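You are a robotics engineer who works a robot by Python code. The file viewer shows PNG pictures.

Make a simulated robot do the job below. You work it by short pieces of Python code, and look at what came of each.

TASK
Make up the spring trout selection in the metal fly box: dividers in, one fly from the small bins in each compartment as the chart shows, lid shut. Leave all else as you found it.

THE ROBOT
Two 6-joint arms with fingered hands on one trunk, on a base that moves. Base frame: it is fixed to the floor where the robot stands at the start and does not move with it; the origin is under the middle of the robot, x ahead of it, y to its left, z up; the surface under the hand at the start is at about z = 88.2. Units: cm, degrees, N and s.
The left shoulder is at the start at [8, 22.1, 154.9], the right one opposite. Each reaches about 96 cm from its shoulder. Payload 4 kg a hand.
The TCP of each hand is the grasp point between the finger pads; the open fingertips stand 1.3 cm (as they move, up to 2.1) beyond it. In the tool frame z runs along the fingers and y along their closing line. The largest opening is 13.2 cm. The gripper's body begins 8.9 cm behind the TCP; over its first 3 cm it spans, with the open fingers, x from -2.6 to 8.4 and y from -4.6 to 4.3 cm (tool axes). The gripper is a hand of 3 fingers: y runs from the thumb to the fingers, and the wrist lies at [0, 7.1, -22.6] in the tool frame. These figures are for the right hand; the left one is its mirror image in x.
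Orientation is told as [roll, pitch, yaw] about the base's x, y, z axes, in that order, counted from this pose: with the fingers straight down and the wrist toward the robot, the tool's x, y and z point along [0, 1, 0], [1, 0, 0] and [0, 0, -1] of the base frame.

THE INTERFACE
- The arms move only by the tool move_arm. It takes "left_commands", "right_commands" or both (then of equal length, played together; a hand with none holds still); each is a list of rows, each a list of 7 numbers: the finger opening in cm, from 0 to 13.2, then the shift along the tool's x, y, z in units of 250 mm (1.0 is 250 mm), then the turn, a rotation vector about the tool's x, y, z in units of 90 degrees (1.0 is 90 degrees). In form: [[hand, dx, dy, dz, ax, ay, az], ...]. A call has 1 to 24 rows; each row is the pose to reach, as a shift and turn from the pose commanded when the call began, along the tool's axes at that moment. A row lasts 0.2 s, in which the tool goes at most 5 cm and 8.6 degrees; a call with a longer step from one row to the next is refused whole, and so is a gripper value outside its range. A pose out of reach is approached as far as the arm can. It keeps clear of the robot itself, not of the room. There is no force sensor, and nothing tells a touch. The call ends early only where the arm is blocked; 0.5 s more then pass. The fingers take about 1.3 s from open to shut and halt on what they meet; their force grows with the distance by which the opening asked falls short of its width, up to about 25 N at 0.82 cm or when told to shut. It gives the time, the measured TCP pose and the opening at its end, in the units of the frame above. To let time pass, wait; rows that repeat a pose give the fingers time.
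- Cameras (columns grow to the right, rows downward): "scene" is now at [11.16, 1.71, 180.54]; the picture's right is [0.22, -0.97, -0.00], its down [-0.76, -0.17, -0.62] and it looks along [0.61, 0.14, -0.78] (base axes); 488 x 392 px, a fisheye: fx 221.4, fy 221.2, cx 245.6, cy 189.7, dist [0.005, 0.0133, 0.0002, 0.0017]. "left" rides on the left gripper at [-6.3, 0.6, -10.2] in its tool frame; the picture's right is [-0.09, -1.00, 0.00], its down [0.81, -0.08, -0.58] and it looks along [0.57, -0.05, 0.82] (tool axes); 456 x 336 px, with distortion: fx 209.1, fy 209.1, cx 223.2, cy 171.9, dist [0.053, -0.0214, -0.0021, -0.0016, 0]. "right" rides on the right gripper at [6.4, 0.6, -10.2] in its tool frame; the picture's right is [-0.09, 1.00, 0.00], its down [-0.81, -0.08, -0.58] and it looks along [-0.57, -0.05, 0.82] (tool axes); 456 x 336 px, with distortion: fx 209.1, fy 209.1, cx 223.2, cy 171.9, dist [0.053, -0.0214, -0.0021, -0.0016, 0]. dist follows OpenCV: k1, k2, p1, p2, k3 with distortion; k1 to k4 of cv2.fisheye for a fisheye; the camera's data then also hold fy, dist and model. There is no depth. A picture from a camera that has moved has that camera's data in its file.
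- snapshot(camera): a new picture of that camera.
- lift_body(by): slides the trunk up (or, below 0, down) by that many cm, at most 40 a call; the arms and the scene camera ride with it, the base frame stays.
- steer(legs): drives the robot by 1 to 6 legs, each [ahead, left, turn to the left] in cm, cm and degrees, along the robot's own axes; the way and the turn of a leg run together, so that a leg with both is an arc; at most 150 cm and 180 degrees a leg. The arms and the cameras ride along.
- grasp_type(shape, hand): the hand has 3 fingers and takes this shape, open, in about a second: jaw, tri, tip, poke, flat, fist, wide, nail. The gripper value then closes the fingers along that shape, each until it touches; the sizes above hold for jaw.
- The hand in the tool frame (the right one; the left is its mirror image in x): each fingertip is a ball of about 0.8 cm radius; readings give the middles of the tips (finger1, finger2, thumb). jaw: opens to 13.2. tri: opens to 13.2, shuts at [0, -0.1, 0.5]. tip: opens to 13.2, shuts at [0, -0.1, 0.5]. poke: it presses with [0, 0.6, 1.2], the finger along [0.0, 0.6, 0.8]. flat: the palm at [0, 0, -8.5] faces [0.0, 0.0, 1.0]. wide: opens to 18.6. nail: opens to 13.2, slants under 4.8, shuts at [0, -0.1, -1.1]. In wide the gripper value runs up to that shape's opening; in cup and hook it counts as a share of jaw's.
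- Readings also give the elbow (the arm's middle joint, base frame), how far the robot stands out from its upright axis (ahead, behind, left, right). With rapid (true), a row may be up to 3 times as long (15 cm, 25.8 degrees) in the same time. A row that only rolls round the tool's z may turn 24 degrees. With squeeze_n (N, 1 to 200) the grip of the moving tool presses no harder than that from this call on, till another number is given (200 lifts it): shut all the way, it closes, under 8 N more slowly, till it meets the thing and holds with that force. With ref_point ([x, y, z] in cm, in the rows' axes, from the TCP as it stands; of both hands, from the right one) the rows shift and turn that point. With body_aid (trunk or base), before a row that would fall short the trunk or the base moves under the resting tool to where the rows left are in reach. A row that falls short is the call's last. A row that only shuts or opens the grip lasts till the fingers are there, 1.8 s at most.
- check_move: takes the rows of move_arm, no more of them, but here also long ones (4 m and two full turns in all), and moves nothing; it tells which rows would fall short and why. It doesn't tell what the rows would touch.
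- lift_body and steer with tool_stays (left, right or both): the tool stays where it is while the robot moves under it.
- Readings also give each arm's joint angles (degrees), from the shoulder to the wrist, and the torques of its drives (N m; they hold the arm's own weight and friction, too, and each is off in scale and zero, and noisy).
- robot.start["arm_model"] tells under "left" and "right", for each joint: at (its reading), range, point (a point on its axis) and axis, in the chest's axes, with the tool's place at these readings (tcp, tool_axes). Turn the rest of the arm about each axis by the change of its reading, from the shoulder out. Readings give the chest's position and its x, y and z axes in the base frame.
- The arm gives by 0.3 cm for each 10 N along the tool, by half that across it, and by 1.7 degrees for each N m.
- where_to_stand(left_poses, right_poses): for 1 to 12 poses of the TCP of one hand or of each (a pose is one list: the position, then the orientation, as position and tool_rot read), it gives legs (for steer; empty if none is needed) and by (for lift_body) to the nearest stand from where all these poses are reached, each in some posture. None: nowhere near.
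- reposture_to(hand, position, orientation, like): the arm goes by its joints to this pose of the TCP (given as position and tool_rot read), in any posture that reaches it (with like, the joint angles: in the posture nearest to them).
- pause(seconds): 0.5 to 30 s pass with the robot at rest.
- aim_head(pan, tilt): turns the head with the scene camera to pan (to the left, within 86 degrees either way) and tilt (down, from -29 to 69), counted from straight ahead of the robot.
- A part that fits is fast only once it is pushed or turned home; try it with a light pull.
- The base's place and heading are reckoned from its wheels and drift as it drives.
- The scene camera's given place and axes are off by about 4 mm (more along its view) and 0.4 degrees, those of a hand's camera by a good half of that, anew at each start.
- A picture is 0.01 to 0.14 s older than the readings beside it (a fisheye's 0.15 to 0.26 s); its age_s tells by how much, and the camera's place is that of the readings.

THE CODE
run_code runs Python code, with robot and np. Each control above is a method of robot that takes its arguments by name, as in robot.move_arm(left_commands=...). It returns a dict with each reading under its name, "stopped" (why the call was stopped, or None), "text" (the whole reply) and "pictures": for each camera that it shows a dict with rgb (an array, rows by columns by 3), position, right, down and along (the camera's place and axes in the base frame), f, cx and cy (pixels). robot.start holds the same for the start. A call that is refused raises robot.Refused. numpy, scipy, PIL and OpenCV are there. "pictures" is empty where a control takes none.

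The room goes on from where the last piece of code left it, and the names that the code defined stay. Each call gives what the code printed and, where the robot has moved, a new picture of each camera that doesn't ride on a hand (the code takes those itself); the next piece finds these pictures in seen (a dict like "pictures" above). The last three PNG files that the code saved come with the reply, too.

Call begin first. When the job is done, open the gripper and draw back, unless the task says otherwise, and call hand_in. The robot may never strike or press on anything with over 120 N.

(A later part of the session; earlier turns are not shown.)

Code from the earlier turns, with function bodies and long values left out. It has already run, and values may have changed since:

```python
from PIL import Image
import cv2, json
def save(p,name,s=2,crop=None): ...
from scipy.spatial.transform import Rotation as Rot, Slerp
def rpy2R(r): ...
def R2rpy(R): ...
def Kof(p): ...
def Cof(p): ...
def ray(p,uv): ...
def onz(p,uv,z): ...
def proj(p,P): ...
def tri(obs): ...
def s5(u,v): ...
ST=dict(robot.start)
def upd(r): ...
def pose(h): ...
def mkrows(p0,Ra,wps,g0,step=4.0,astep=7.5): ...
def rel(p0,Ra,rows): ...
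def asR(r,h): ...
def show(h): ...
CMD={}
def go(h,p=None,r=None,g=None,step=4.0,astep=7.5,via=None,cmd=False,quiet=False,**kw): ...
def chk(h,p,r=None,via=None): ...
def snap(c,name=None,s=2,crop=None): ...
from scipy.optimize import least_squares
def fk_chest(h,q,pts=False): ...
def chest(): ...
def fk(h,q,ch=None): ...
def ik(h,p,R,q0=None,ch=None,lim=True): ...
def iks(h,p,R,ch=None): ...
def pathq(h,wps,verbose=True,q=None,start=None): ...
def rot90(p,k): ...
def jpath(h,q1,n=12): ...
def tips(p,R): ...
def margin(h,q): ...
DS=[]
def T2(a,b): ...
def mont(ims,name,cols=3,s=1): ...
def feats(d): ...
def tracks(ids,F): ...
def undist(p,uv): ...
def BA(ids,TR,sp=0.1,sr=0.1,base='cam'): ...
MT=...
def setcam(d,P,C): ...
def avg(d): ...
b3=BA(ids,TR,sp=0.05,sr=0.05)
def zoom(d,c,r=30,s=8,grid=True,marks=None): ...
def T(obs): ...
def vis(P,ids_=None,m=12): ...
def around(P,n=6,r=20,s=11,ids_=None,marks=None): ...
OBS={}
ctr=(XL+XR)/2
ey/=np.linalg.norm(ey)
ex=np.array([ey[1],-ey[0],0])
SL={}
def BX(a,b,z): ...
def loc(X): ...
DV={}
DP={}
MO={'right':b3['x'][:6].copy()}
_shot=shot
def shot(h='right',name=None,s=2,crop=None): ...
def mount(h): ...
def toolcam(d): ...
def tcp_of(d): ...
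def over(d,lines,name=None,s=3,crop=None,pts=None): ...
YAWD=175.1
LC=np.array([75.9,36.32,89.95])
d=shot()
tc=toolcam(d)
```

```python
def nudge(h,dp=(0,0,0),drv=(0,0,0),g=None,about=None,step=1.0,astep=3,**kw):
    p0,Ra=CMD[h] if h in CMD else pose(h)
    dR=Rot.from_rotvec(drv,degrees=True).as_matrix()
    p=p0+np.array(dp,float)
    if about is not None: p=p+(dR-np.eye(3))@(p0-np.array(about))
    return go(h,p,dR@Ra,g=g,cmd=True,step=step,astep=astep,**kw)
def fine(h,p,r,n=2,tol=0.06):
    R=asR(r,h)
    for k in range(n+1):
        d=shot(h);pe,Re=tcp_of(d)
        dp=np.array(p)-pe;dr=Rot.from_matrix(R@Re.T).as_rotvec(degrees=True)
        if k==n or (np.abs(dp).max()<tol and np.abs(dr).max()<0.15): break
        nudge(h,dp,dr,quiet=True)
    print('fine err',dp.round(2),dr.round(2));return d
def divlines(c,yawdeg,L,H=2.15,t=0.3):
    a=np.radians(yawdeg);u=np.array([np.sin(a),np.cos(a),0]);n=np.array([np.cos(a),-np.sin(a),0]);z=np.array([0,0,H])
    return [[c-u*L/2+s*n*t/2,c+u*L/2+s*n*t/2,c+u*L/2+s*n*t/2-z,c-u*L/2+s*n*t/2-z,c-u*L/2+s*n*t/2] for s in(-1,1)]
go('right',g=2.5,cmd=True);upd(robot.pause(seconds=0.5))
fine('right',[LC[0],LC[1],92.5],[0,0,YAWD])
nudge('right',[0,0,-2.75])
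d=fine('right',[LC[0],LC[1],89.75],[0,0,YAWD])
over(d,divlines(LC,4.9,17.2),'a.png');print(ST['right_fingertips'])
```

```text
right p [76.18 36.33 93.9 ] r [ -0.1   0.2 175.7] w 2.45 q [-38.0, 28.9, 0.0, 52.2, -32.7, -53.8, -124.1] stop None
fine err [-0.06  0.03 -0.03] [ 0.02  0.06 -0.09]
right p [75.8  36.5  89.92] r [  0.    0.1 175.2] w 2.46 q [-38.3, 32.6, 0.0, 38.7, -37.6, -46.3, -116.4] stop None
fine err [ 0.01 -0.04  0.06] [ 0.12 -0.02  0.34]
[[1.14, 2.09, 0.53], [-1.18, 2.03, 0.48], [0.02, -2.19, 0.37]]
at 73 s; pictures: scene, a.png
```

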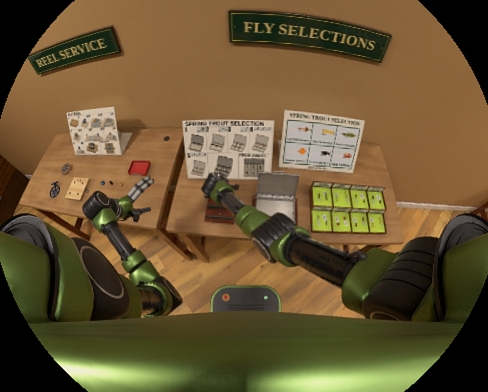

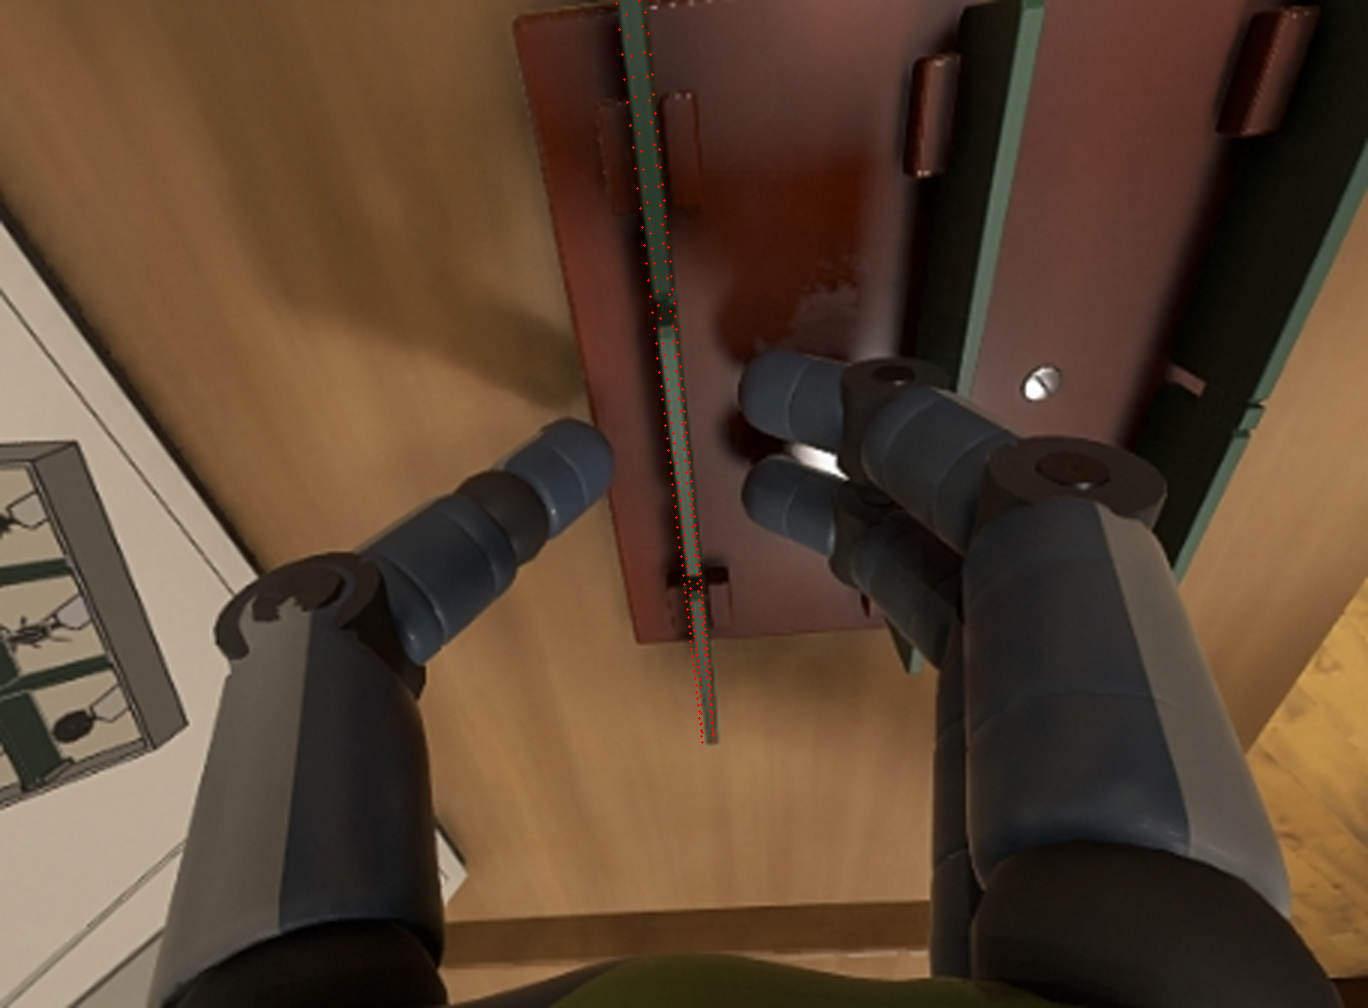

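```python
dpre=d
go('right',g=0,cmd=True,squeeze_n=12);upd(robot.pause(seconds=0.6))
dg=shot();print(ST['right_fingertips'])
nudge('right',[0,0,1.5],step=0.5)
nudge('right',[0,0,3],step=1)
dl=shot();print(ST['right_fingertips'])
pe,Re=tcp_of(dpre)
DIVT=[[Re.T@(p-pe) for p in ln] for ln in divlines(LC,4.9,17.2)]
mont([over(toolcam(dg),DIVT,crop=(150,0,300,270),s=4),over(toolcam(dl),DIVT,crop=(150,0,300,270),s=4)],'a.png',2)
```

```text
right p [75.91 36.33 89.69] r [  0.2   0.  174.7] w 0.0 q [-38.3, 33.3, 0.0, 37.2, -38.2, -46.0, -115.2] stop None
[[1.21, 0.8, 0.49], [-1.24, 0.93, 0.6], [-0.07, -0.55, 0.4]]
right p [75.94 36.16 91.3 ] r [  0.2   0.  174.7] w 0.0 q [-38.2, 31.2, 0.0, 43.6, -35.8, -49.4, -118.8] stop None
right p [75.79 36.29 94.25] r [  0.2   0.  174.7] w 0.0 q [-38.3, 28.8, 0.0, 52.9, -32.8, -55.2, -123.6] stop None
[[1.21, 0.8, 0.49], [-1.2, 0.85, 0.53], [-0.07, -0.55, 0.4]]
at 77 s; pictures: scene, a.png
```

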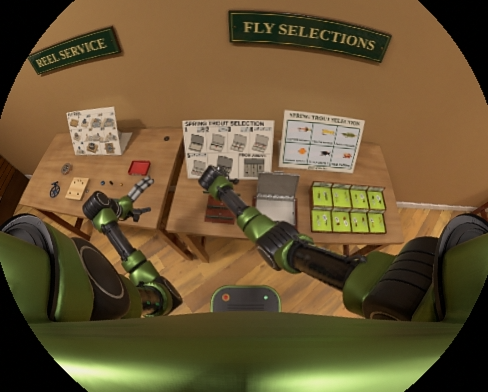

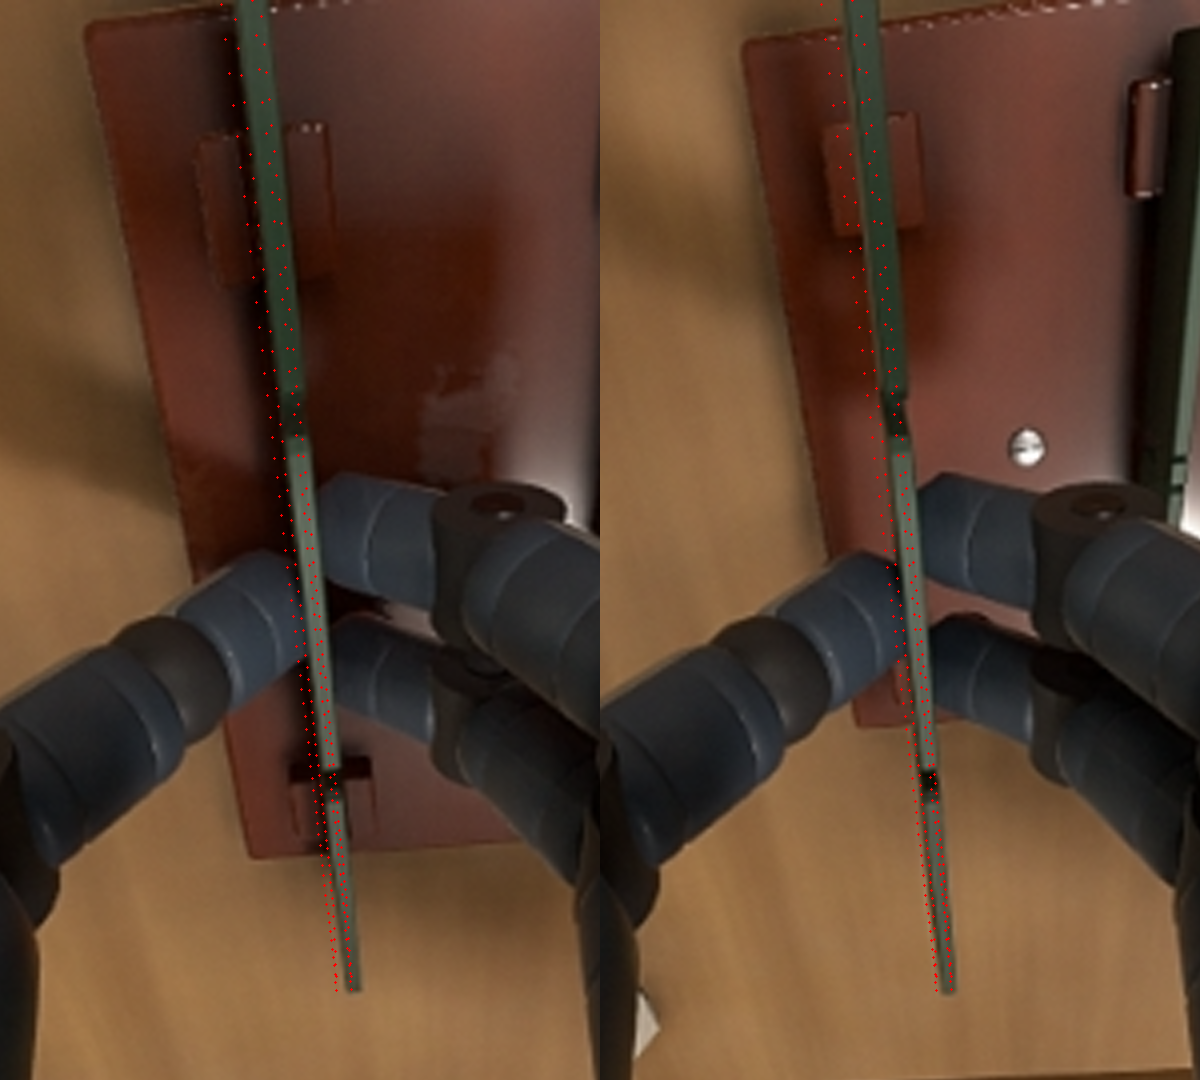

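```python
YB=-4.54
tgt=BX(0.15,0,94.0)
pathq('right',[([70,32,95],[0,0,175.4]),(tgt,[0,0,175.4])])
go('right',tgt,[0,0,175.46],via=[([70,32,95],[0,0,175.4])],cmd=True,step=2.5)
d=fine('right',tgt,[0,0,175.46])
def boxlines():
    o=[[BX(a*6.65,b*8.96,90.47) for a,b in((1,1),(1,-1),(-1,-1),(-1,1),(1,1))],[BX(a*6.41,b*8.70,90.47) for a,b in((1,1),(1,-1),(-1,-1),(-1,1),(1,1))]]
    return o
def inworld(d,lines):
    pe,Re=tcp_of(d);return [[pe+Re@np.array(p) for p in ln] for ln in lines]
over(d,boxlines(),'a.png',pts=list(SL.values()))
for P,r in (([62,33,100],[0,-50,-100]),([60,33,100],[0,-50,-80]),([58,28,102],[0,-55,-65])):
    R=rpy2R(r);print(iks('left',P,r),'cam',P+R@np.array([-6.3,.6,-10.2]),'along',R@np.array([.57,-.05,.82]))
```

```text
right worst 0 min [ -38.   -1.    0.   64.  -31.  -62. -157.] max [ -14.   22.    0.   93.  -15.  -55. -127.] end [ -14.   -1.    0.   93.  -15.  -55. -157.]
right p [69.08 11.79 93.88] r [  0.2   0.  175.6] w 0.0 q [-14.5, -1.1, 0.0, 93.2, -14.9, -54.5, -156.6] stop None
fine err [-0.06  0.07  0.06] [-0.3   0.42  0.3 ]
[array([ -3.,   1.,   0.,  96.,  10., -99., -96.])] cam [ 57.086  41.409 107.016] along [ 0.458 -0.686 -0.565]
[array([ -3.,  -9.,   0., 107.,  10., -96., -76.])] cam [ 52.506  39.221 107.016] along [ 0.665 -0.488 -0.565]
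[array([-13., -17.,   0., 115.,  12., -89., -51.])] cam [ 48.905  32.598 108.342] along [ 0.788 -0.342 -0.511]
at 82 s; pictures: scene, a.png
```

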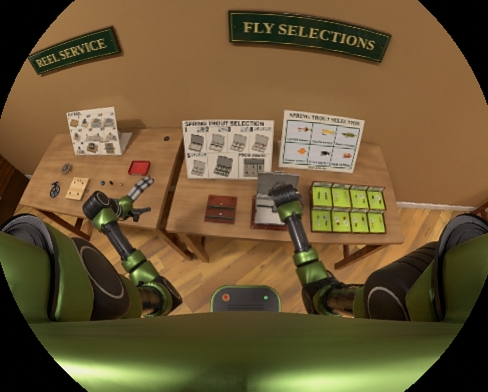

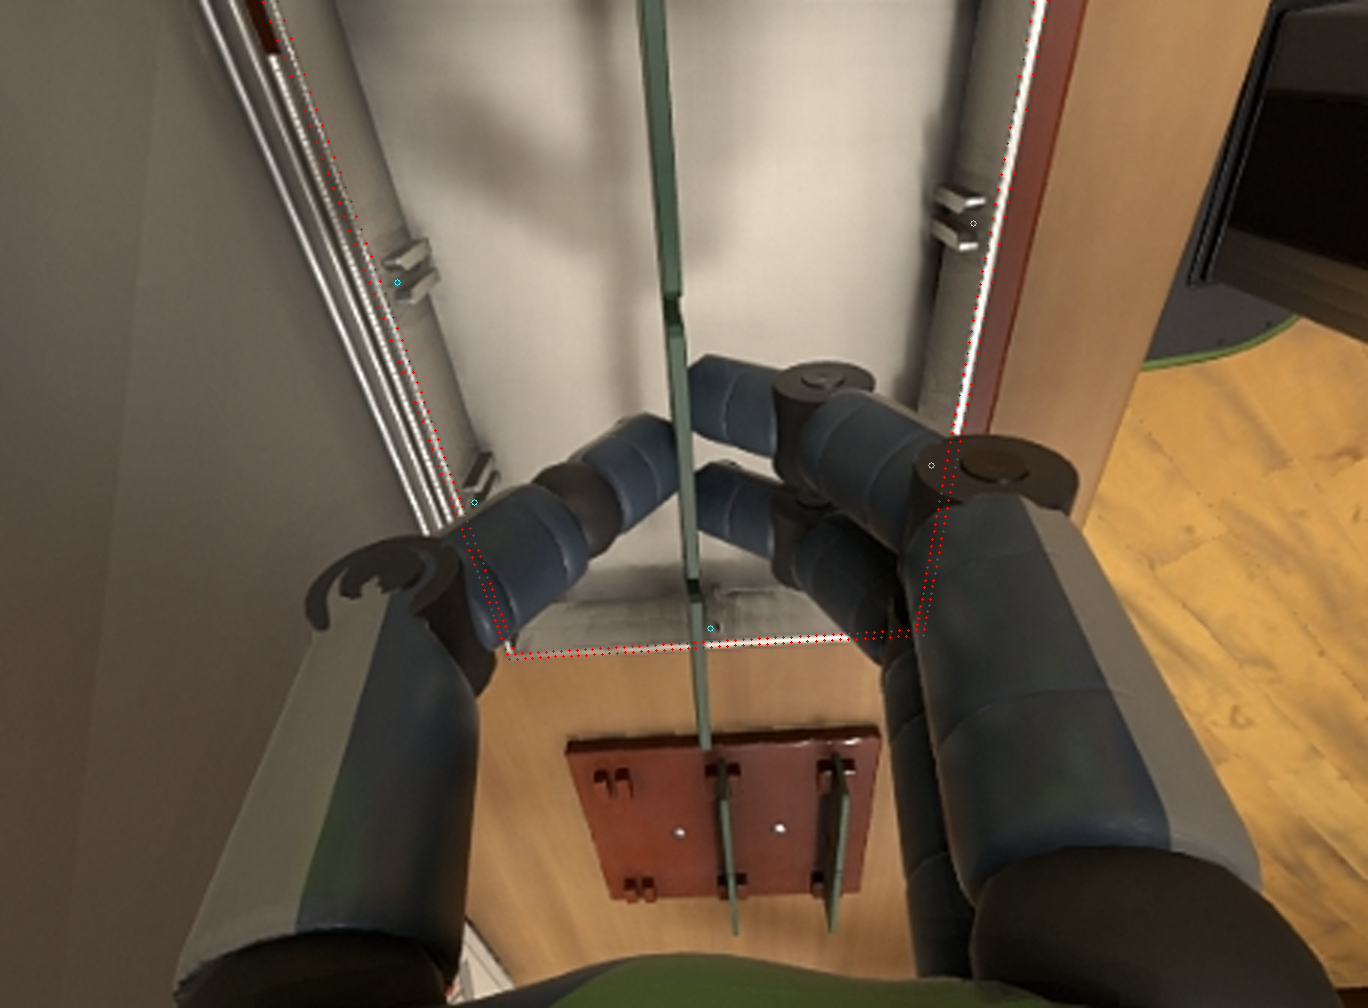

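```python
def RX(a): return Rot.from_euler('x',a,degrees=True).as_matrix()
def RY(a): return Rot.from_euler('y',a,degrees=True).as_matrix()
def RZ(a): return Rot.from_euler('z',a,degrees=True).as_matrix()
RLo=RX(-15)@rpy2R([0,0,-175])
print(iks('left',[69,28,96],RLo),iks('left',[68,40,106],RLo))
q1=iks('left',[68,40,106],RLo)[0];q1,e=ik('left',np.array([68,40,106.]),RLo,q1)
JP=jpath('left',q1,20)
for p,R in JP[1::2]: print(p.round(1),R2rpy(R).round(0),np.round(tips(p,R),1).tolist())
print(chk('left',JP[-1][0],JP[-1][1],via=JP[:-1]))
```

```text
[array([ -21.,    2.,    0.,   93.,   -7.,  -54., -147.])] [array([  -3.,   -2.,    0.,  113.,    7.,  -71., -166.])]
[ 66.5  59.8 109.8] [ 13. -59. -58.] [[65.2, 62.4, 102.8], [69.3, 55.7, 115.5]]
[ 67.1  56.7 109.5] [ 23. -55. -79.] [[66.8, 60.1, 102.8], [68.6, 51.6, 114.9]]
[ 67.4  53.7 109.1] [ 29. -49. -95.] [[68.3, 57.8, 102.8], [67.5, 48.0, 114.0]]
[ 67.4  51.1 108.6] [  32.  -42. -110.] [[69.7, 55.4, 102.8], [66.0, 45.0, 112.8]]
[ 67.4  48.7 108. ] [  33.  -35. -122.] [[70.9, 53.1, 102.8], [64.5, 42.7, 111.3]]
[ 67.3  46.6 107.3] [  32.  -28. -133.] [[72.0, 50.6, 102.9], [63.0, 41.0, 109.8]]
[ 67.4  44.7 106.7] [  30.  -21. -144.] [[73.1, 48.2, 103.1], [61.8, 39.9, 108.3]]
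[ 67.5  43.1 106.2] [  26.  -14. -154.] [[74.1, 45.6, 103.4], [61.0, 39.3, 106.8]]
[ 67.9  41.5 105.9] [  21.   -7. -165.] [[75.0, 43.0, 103.8], [60.7, 39.1, 105.6]]
[ 68.4  40.  105.8] [  15.   -1. -175.] [[75.9, 40.3, 104.4], [61.0, 39.1, 104.7]]
every row is in reach
left fingertips at the last pose, as now bent (base frame): [[61.0, 40.4, 105.2], [61.2, 38.0, 105.8], [75.9, 40.5, 105.2]]
at 82 s; pictures: scene
```

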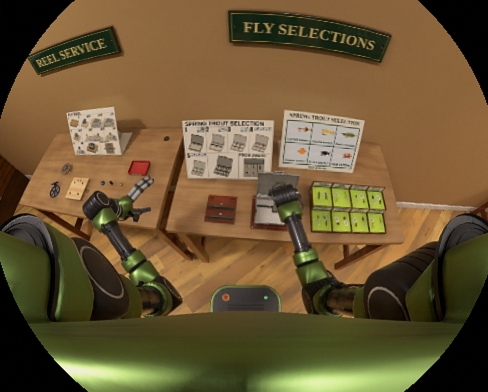

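```python
CMD.pop('left',None)
go('left',JP[-1][0],JP[-1][1],via=JP[:-1],g=8)
go('left',[69.5,27,95],RX(-18)@rpy2R([0,0,-178]),g=8,step=2.5)
upd(robot.pause(seconds=0.5))
dL=shot('left');dR=shot('right')
over(dL,boxlines(),'a.png',pts=list(SL.values()))
```

```text
left p [ 68.44  39.83 105.71] r [  14.9   -1.6 -175. ] w 8.06 q [-3.3, -2.0, 0.0, 113.4, 6.5, -71.1, -166.1] stop None
left p [69.48 27.18 94.84] r [  17.9   -0.7 -178.3] w 8.07 q [-19.9, 1.1, 0.0, 90.9, -1.0, -49.2, -151.6] stop None
at 90 s; pictures: scene, a.png
```

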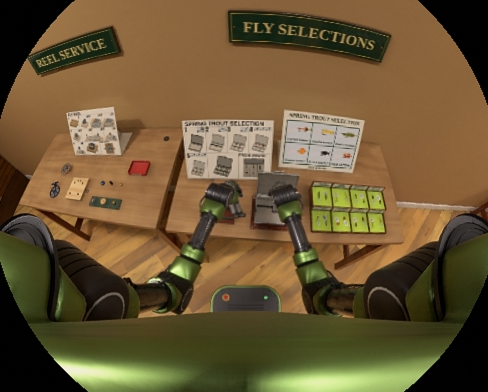

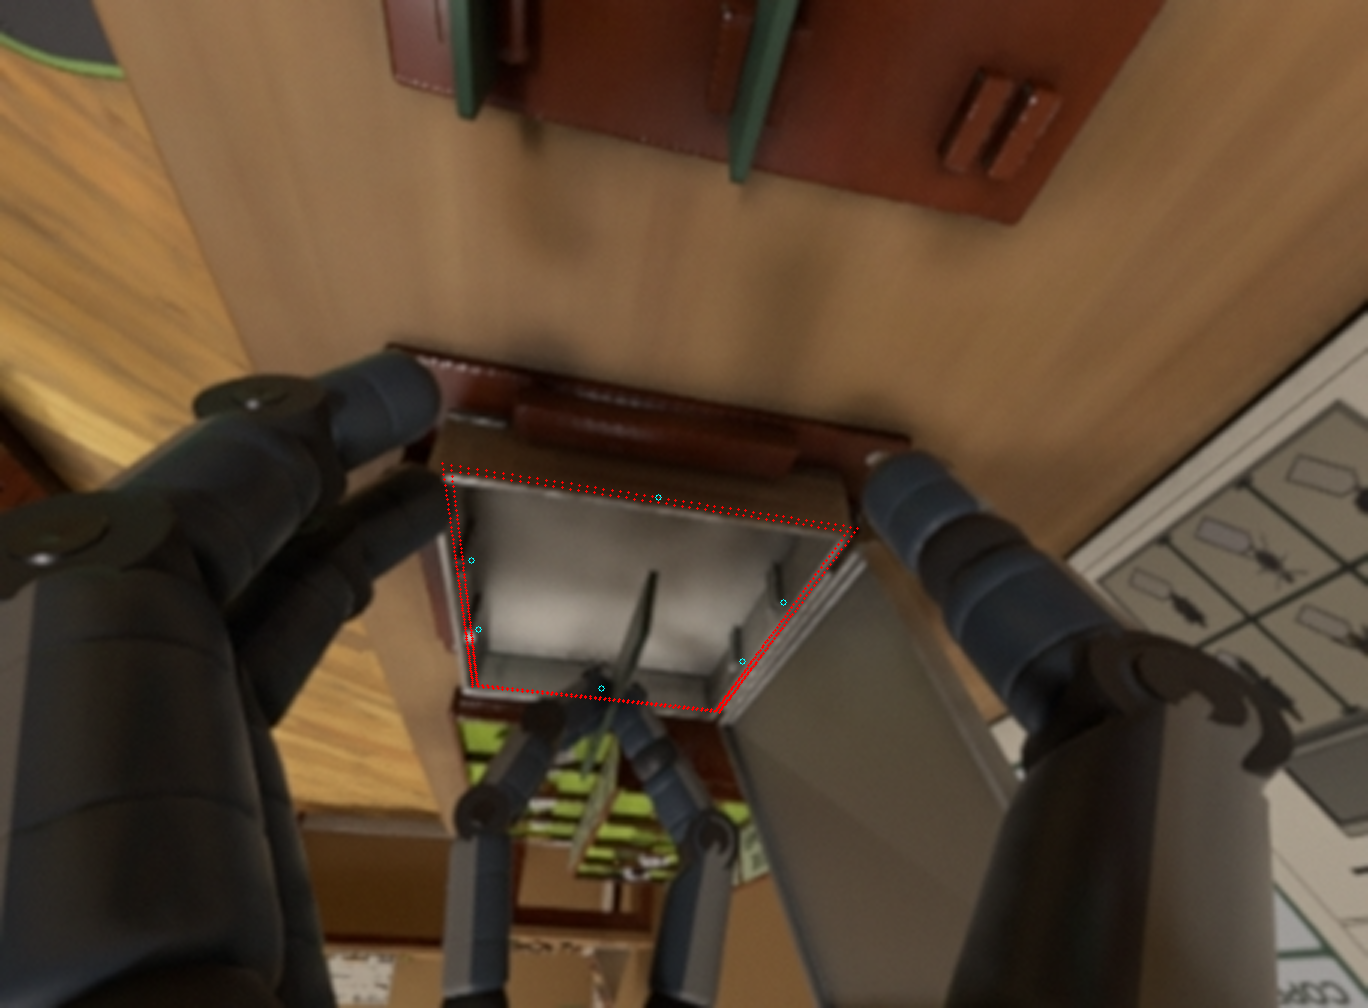

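```python
mont([zoom(dL,(148,158),20,11),zoom(dL,(283,178),20,11),zoom(dL,(157,229),20,11),zoom(dL,(238,238),20,11),zoom(dL,(210,210),28,8),zoom(dR,(234,225),28,8),zoom(dR,(222,105),20,11),zoom(dR,(218,20),20,11),zoom(dR,(320,74),20,11)],'a.png',3)
```

```text
at 90 s; pictures: a.png
```

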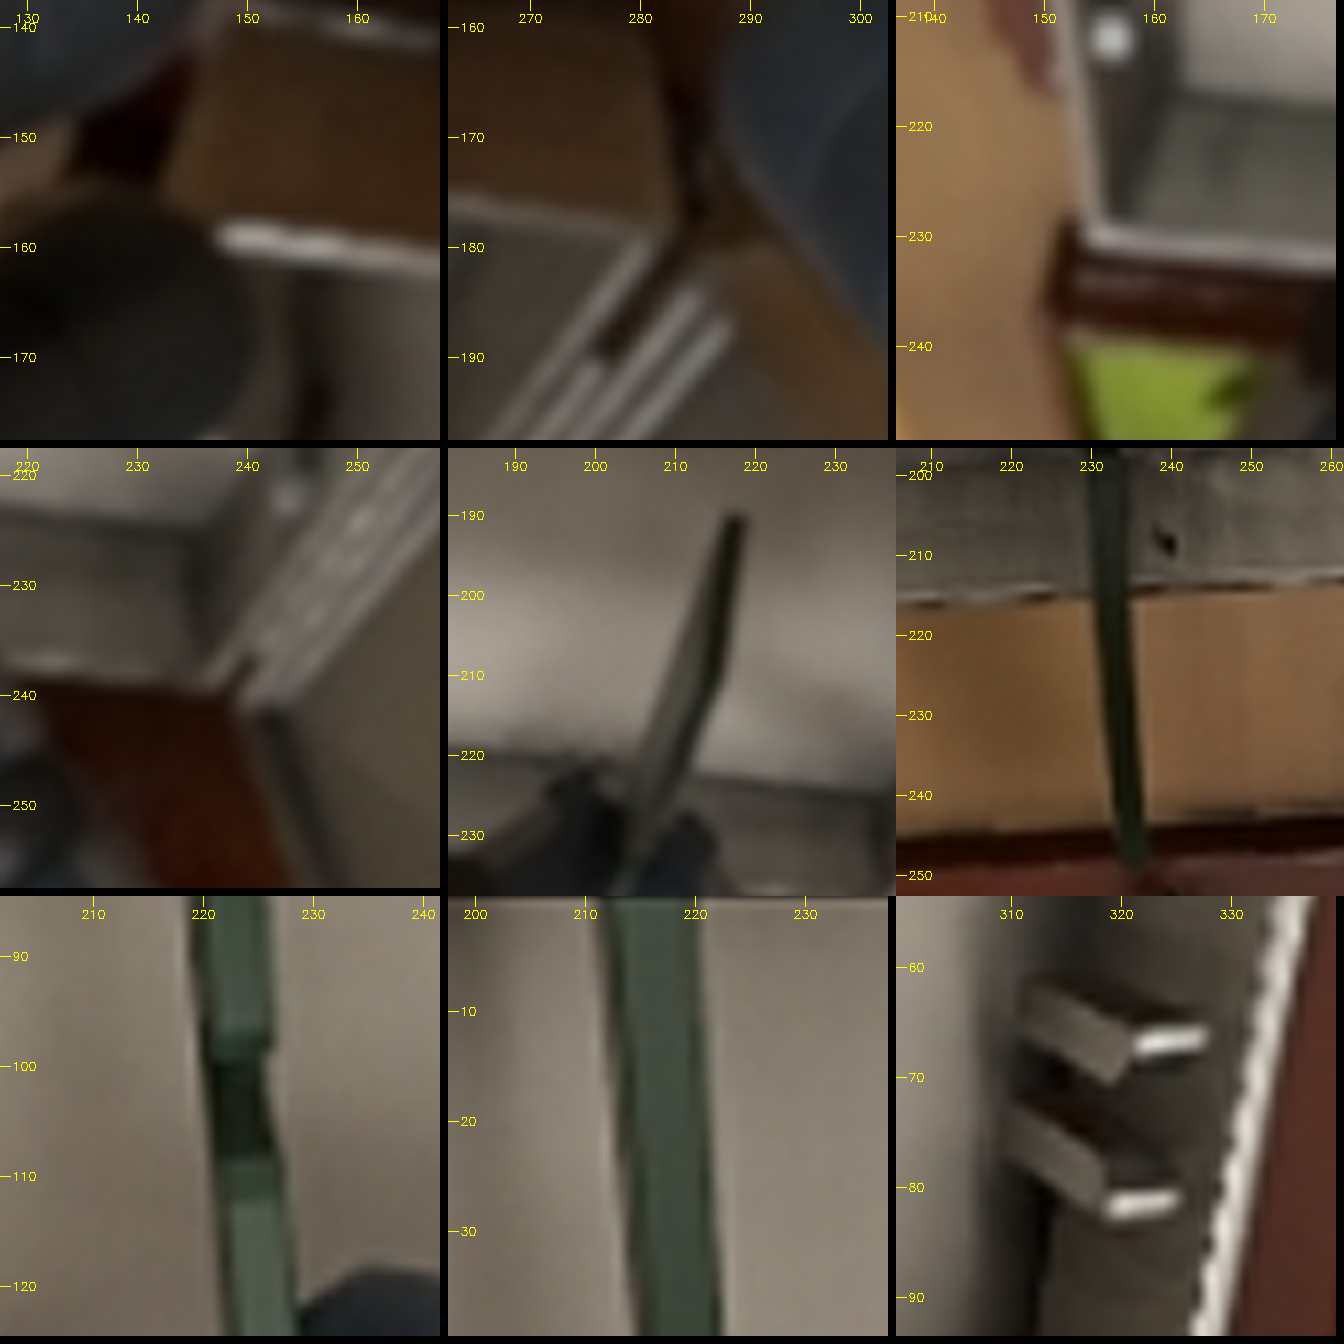

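```python
def pnp(d,pts,lines=(),sp=0.25,sr=0.4,spx=0.5):
    P0,C0=np.array(d['position']),Cof(d);e=dict(d)
    def f(x):
        setcam(e,P0+x[:3],Rot.from_rotvec(x[3:],degrees=True).as_matrix()@C0)
        r=[(proj(e,X)[0]-np.array(uv))/spx for X,uv in pts]
        for a,b,uv in lines:
            n=np.cross(np.array(a)-e['position'],np.array(b)-e['position']);n/=np.linalg.norm(n);r.append([ray(e,uv)[0]@n*209/spx])
        return np.r_[np.concatenate(r),x[:3]/sp,x[3:]/sr]
    s=least_squares(f,np.zeros(6),diff_step=None,x_scale=1.0);r=f(s.x)
    print('pnp',s.x.round(2),'res px',(r[:-6]*spx).round(1));return e
eL=pnp(dL,[(BX(6.53,8.83,90.47),(281.3,178.8)),(BX(-6.53,-8.83,90.47),(155.2,230)),(BX(6.53,-8.83,90.47),(236.8,239)),(DP['MtR'],(245.7,60.5)),(np.array([65.42,30.72,89.93]),(155.5,38.5))],[(BX(6.53,8.83,90.47),BX(-6.53,8.83,90.47),(150,159.2))])
X,e=tri([(eL,(214.7,209.5)),(dR,(235.2,249.3))]);print('far top',loc(X),e)
def onplane(d,uv,p0,n):
    r=ray(d,uv)[0];return d['position']+r*((np.array(p0)-d['position'])@n)/(r@n)
Xb=onplane(eL,(217.6,190.2),X,ey);print('far bottom',loc(Xb))
pe,Re=tcp_of(dR);print('tcp',loc(pe),R2rpy(Re))
for uv in((217.5,20),(224,104.7)): print(loc(onz(dR,uv,pe[2]+0.2)[0]))
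print('near bottom edge (thumb side)',loc(onz(dR,(212.3,20),pe[2]+0.2-2.15)[0]))
print('near far top from left cam',loc(onplane(eL,(584/3,778/3),BX(0,-8.6,0),ey)))
print('slot FR check',loc(onz(dR,(323.2,74),90.07)[0]))
```

```text
pnp [ 0.32 -0.03 -0.52 -0.21  0.11  0.13] res px [ 0.   0.6 -0.4  0.  -0.2 -0.2 -0.2 -1.7  0.4  1.3 -0.1]
far top [ 0.24  8.57 94.47] [0.2, 0.2]
far bottom [ 0.36  8.57 92.56]
tcp [ 0.21 -0.06 93.98] [ -0.344   0.387 175.168]
[-0.03 -6.29 94.18]
[ 0.04 -2.97 94.18]
near bottom edge (thumb side) [ 0.29 -6.31 92.03]
near far top from left cam [ 0.1  -8.6  94.27]
slot FR check [-6.17 -2.92 90.07]
at 90 s; pictures: none, as the robot has not moved
```

```python
top=BX(0.10,0,94.2)
nudge('right',-0.10*ex,np.array([0,0,1.0])+ey*3.5,about=top,quiet=True)
nudge('right',-0.12*ey+[0,0,-1.0],ex*(-2.0),about=BX(0,0,93.2))
upd(robot.pause(seconds=0.5))
def relL(d0,e0):
    d=shot('left');P,Cc=e0['position'],Cof(e0);setcam(d,P,Cc);return d
dR=shot();dL=relL(dL,eL)
over(dR,boxlines(),'b.png',pts=list(SL.values()))
mont([zoom(dL,(210,195),36,9,marks=proj(dL,[SL['L'],SL['R']])),zoom(dR,(234,220),36,9,marks=proj(dR,[SL['L']]))],'a.png',2)
pe,Re=tcp_of(dR);print('tcp',loc(pe),R2rpy(Re))
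```

```text
right p [68.85 11.65 93.03] r [  1.9  -3.4 176.1] w 0.0 q [-14.7, 0.7, 0.0, 90.4, -14.9, -57.0, -157.8] stop None
tcp [-0.02 -0.13 92.96] [  1.925  -3.351 176.173]
at 92 s; pictures: scene, b.png, a.png
```

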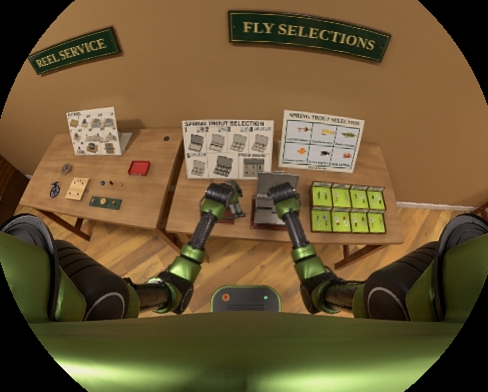

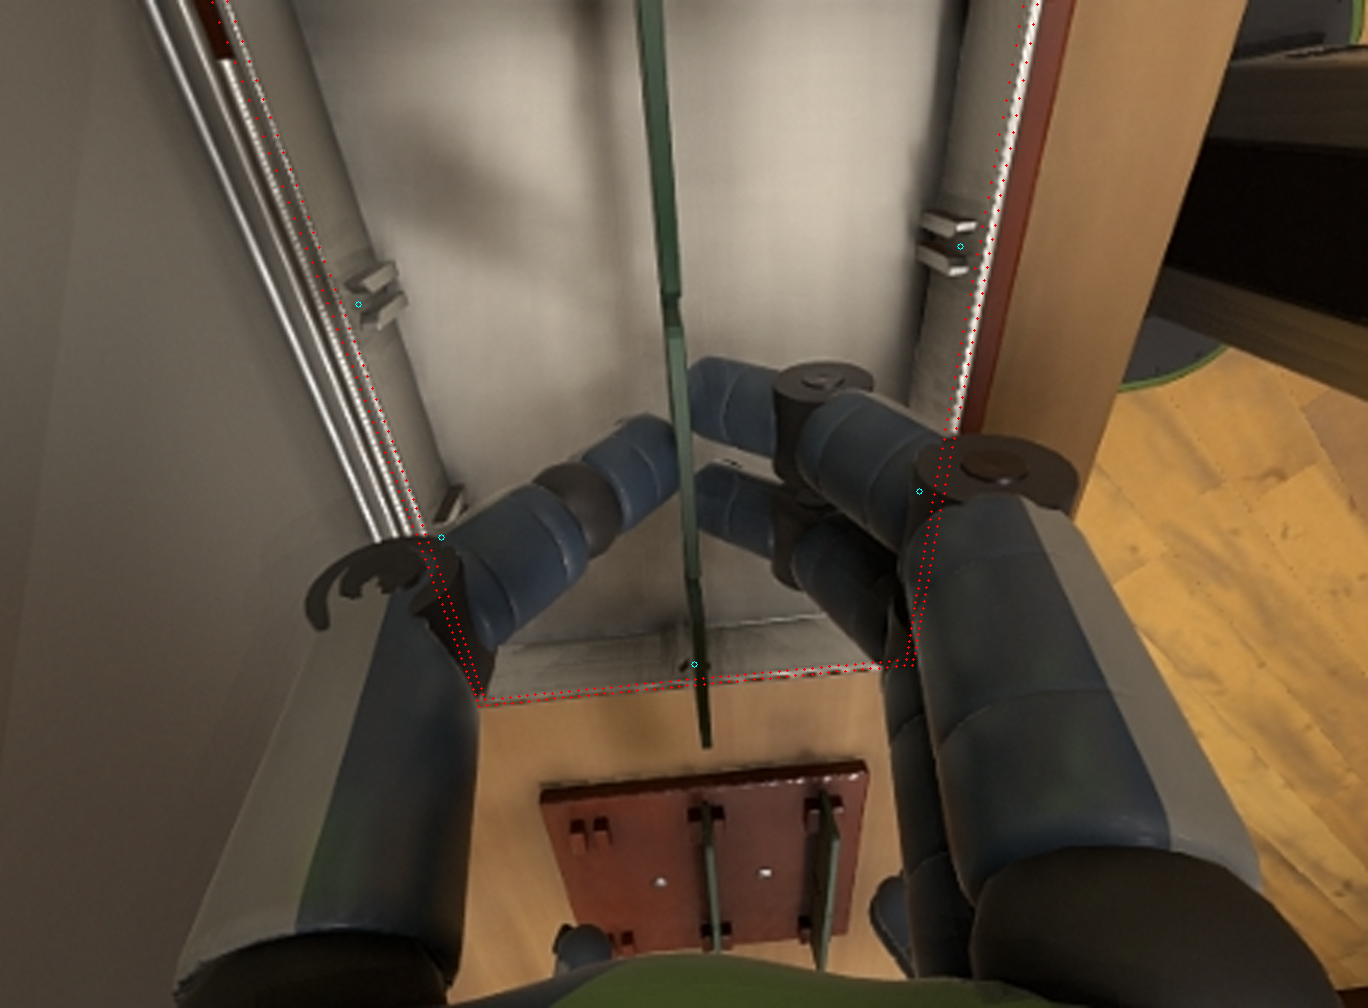

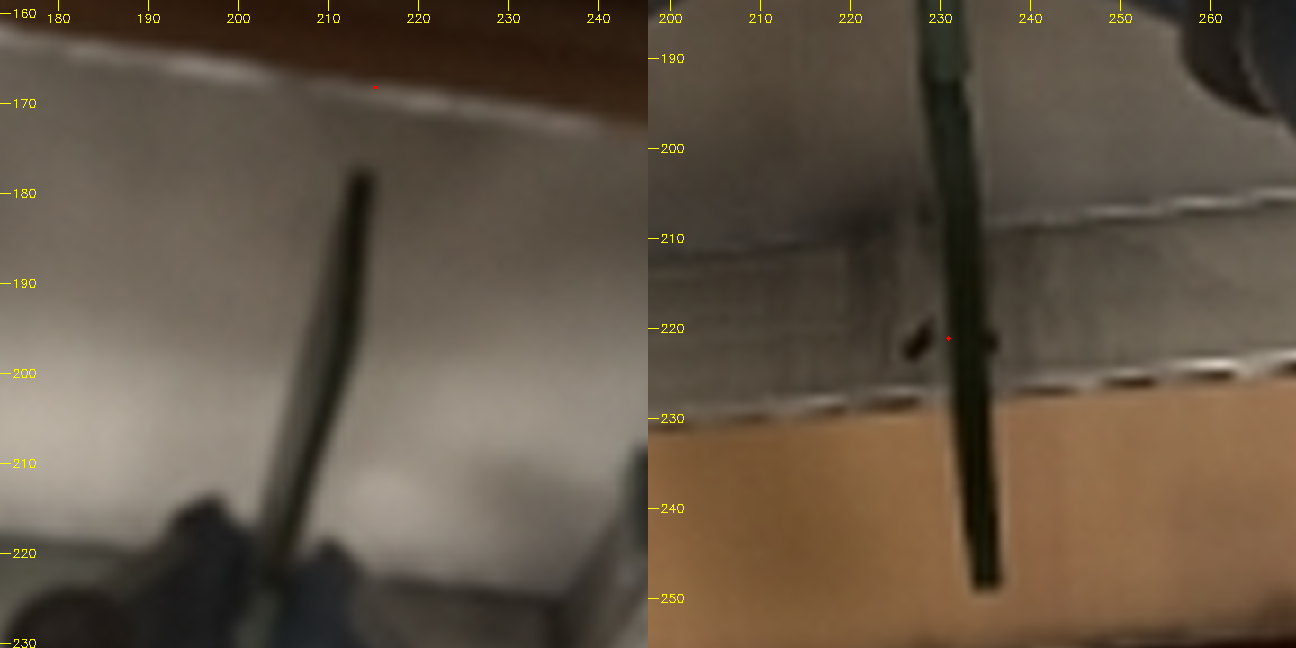

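```python
eR=pnp(dR,[(SL['L'],(231.4,221.6)),(SL['FR'],(319.0,82.0))],[],sp=0.06,sr=0.08)
X,e=tri([(dL,(210.8,197.5)),(eR,(235.1,249.0))]);print('far top',loc(X),e)
Xb=onplane(dL,(213.7,177.5),X,ey);print('far bottom',loc(Xb))
for uv in((217.5,20),(224,104.7)): print(loc(onz(eR,uv,pe[2]+0.3)[0]))
print('near bottom edge (thumb side)',loc(onz(eR,(212.3,20),pe[2]+0.4-2.0)[0]))
```

```text
pnp [-0.01 -0.03  0.01 -0.02  0.01 -0.03] res px [-0.5 -0.2  0.4  0.1]
far top [-0.13  8.29 93.22] [0.4, 0.4]
far bottom [-0.05  8.29 91.05]
[-0.13 -6.38 93.26]
[-0.12 -3.05 93.26]
near bottom edge (thumb side) [ 0.06 -6.47 91.36]
at 92 s; pictures: none, as the robot has not moved
```

```python
nudge('right',0.10*ex+0.03*ey+[0,0,-0.4],quiet=True)
nudge('right',[0,0,-0.45],step=0.25)
def look():
    global dR,dL
    upd(robot.pause(seconds=0.5))
    dR=shot();dL=relL(dL,eL)
    u=proj(dR,SL['L'])[0];f=proj(dR,SL['FR'])[0]
    mont([zoom(dL,(210,190),36,9,marks=proj(dL,[SL['L'],SL['R']])),zoom(dR,(234,222),36,9,marks=proj(dR,[SL['L']])),zoom(dR,(222,80),80,4),zoom(dL,(200,215),40,8)],'a.png',2)
    pe,Re=tcp_of(dR);print('tcp',loc(pe),R2rpy(Re))
look()
```

```text
right p [69.05 11.7  92.07] r [  1.9  -3.4 176.1] w 0.0 q [-14.8, 1.0, 0.0, 88.5, -15.2, -55.6, -157.3] stop None
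tcp [ 0.12 -0.03 92.06] [  1.928  -3.346 176.183]
at 94 s; pictures: scene, a.png
```

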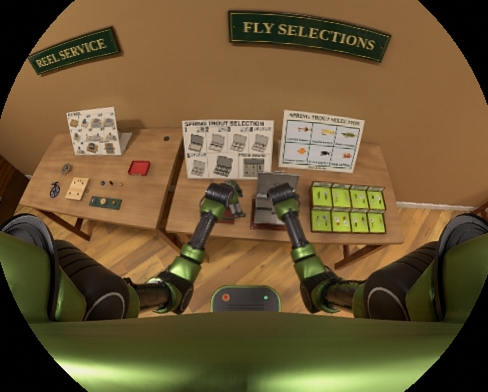

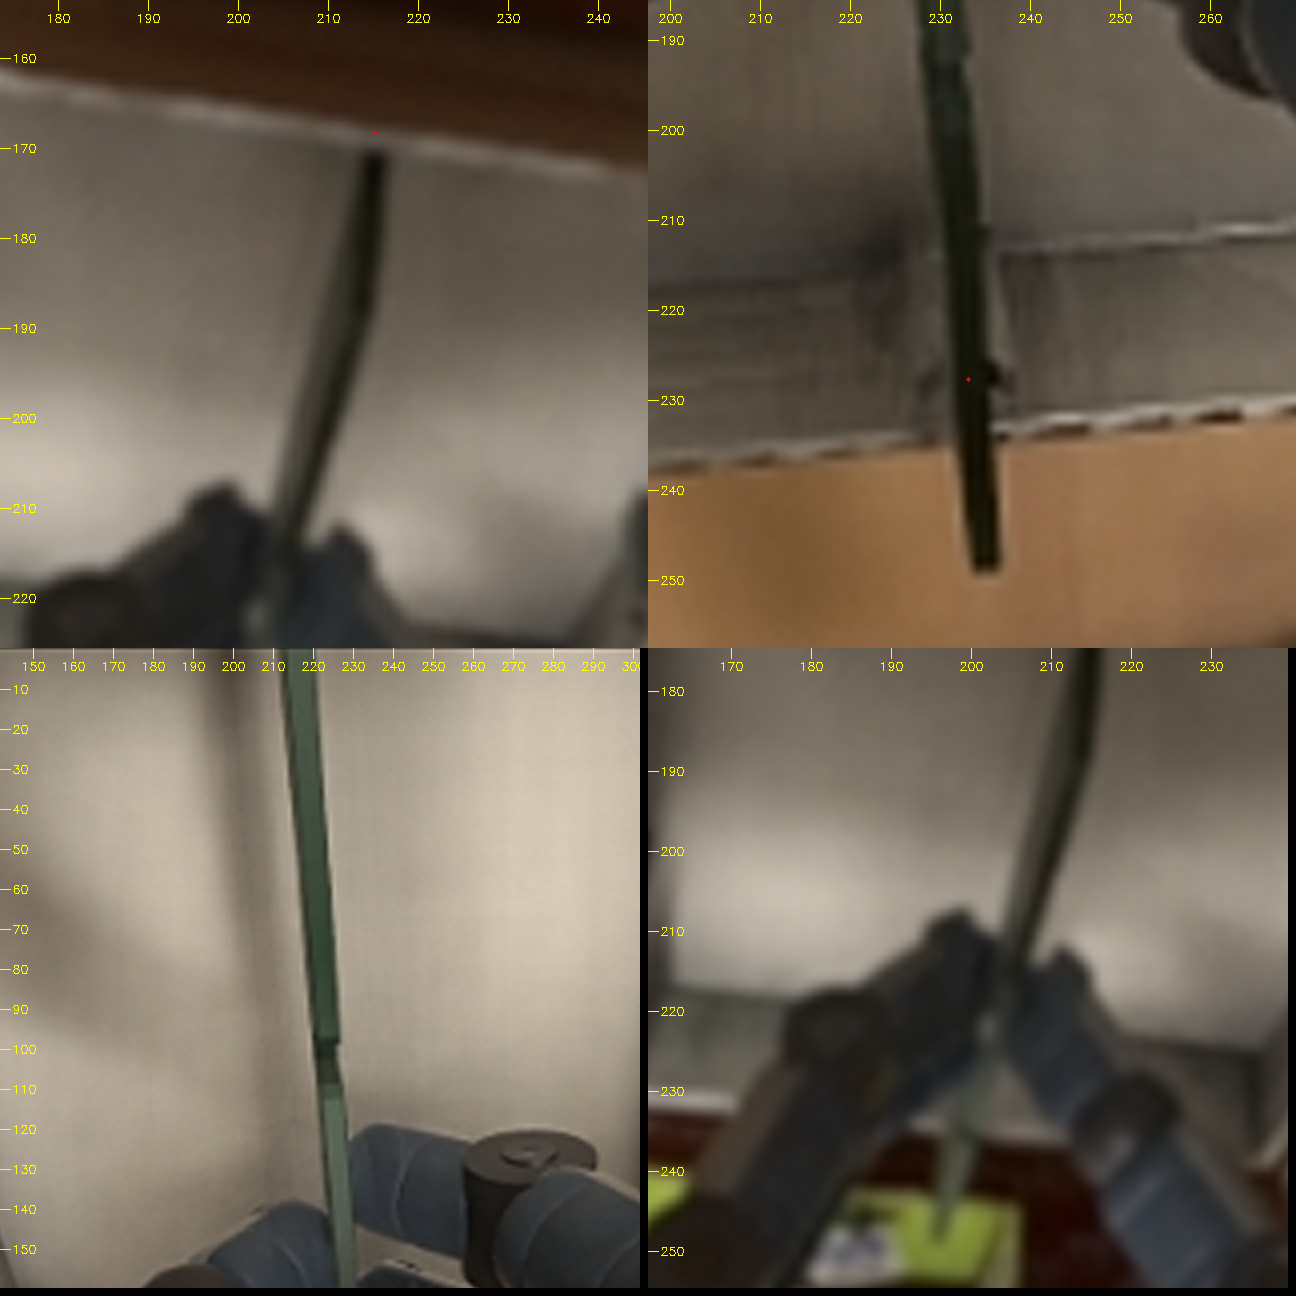

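```python
nudge('right',[0,0,-0.25],step=0.25,quiet=True)
look();print(loc(onz(dR,(224,104.7),tcp_of(dR)[0][2]+0.3)[0]))
nudge('right',0.04*ey,ex*2.0,about=BX(0,8.6,89.9),astep=0.7)
look();print(loc(onz(dR,(224,104.7),tcp_of(dR)[0][2]+0.2)[0]))
```

```text
tcp [ 0.08 -0.11 91.88] [  1.939  -3.399 176.217]
[-0.01 -3.01 92.18]
right p [69.13 11.65 91.64] r [  0.2  -3.2 176.3] w 0.0 q [-13.7, 0.8, 0.0, 87.9, -13.2, -53.8, -158.0] stop None
tcp [ 0.25 -0.16 91.64] [  0.096  -3.055 176.27 ]
[ 0.15 -3.06 91.84]
at 96 s; pictures: scene, a.png
```

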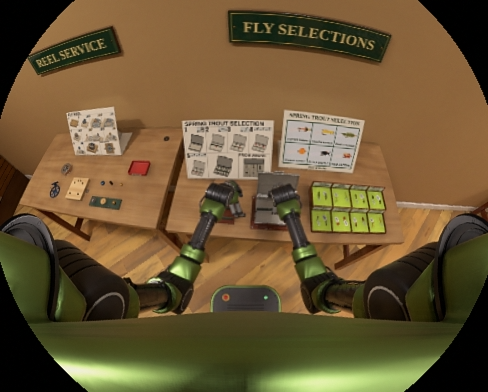

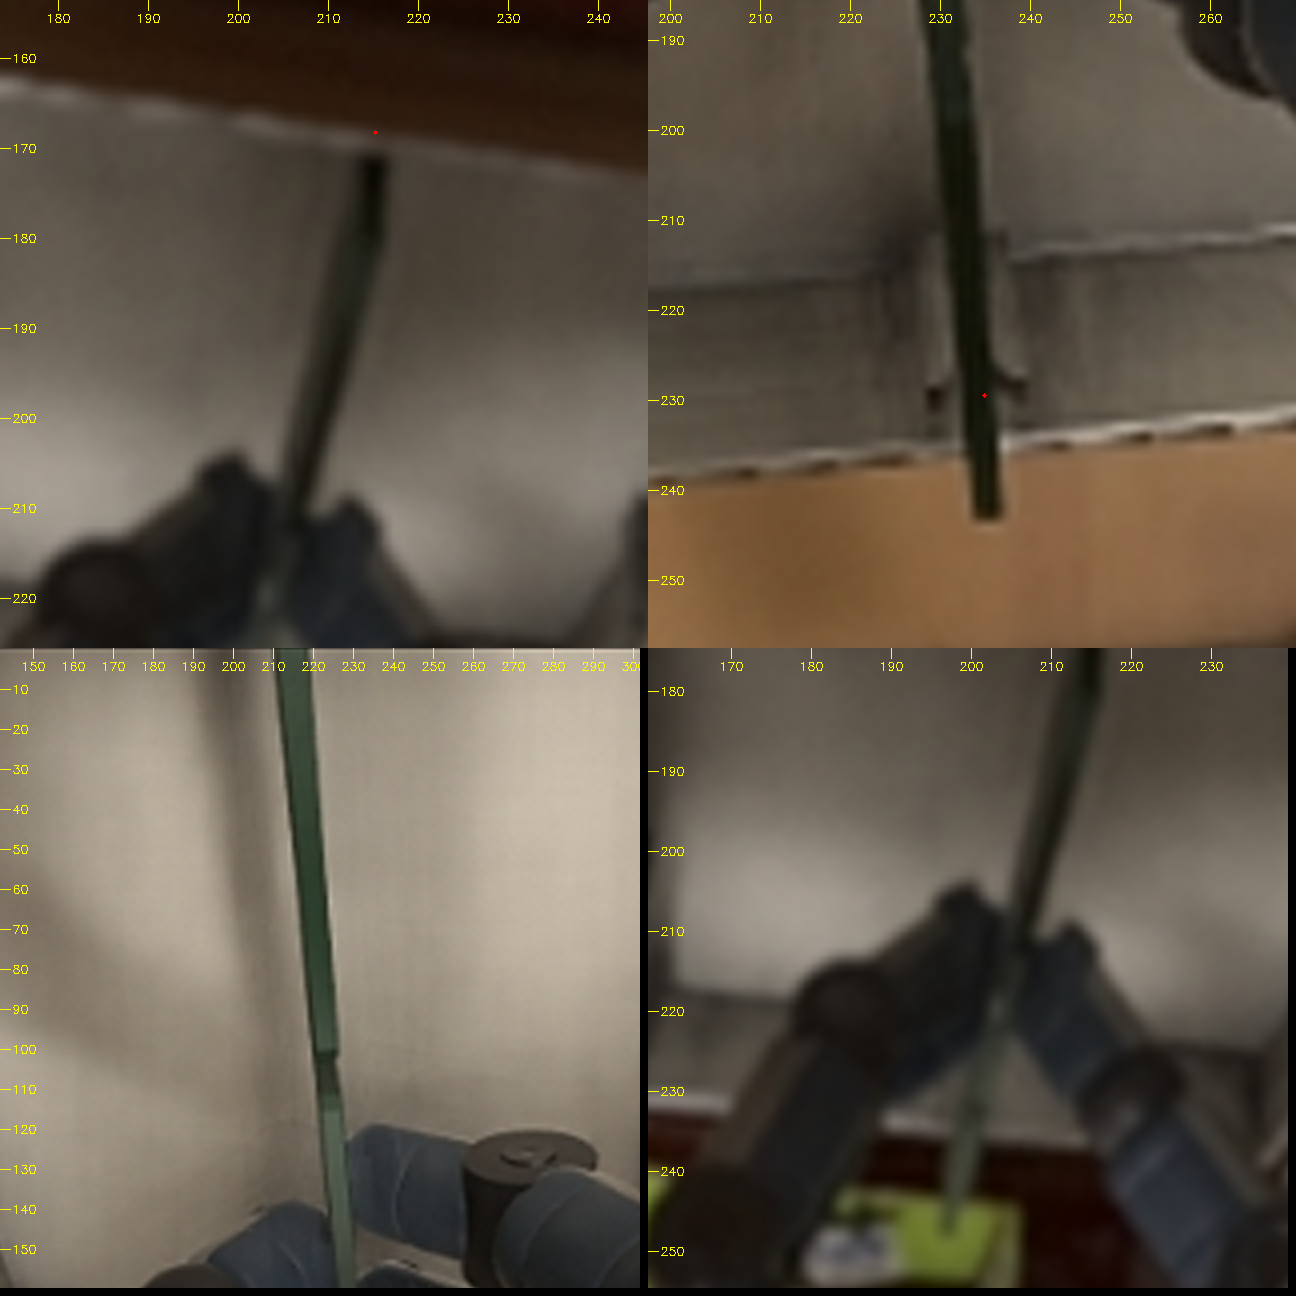

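```python
eR=pnp(dR,[(SL['L'],(234.2,229.6))],[(BX(6.53,8.83,90.47),BX(-6.53,8.83,90.47),(250,233.3)),(BX(6.53,8.83,90.47),BX(-6.53,8.83,90.47),(210,237.8))],sp=0.06,sr=0.08)
X,e=tri([(dL,(214.8,179.5)),(eR,(235.2,243.2))]);print('far top',loc(X),e)
print('near top',loc(onplane(dL,(197.2,247.8),BX(0,-8.7,0),ey)))
over(dR,boxlines(),'b.png',pts=list(SL.values()))
mont([zoom(dR,(222,106),20,11),zoom(dR,(230,192),20,11),zoom(DS[dl['id']],(222,106),20,11),zoom(DS[dl['id']],(230,192),20,11)],'a.png',2)
```

```text
pnp [-0.03  0.01  0.02  0.01  0.02  0.01] res px [ 0.2 -0.4 -0.6  0.1]
far top [ 0.05  8.57 91.46] [0.2, 0.2]
near top [ 0.28 -8.7  92.56]
at 96 s; pictures: b.png, a.png
```

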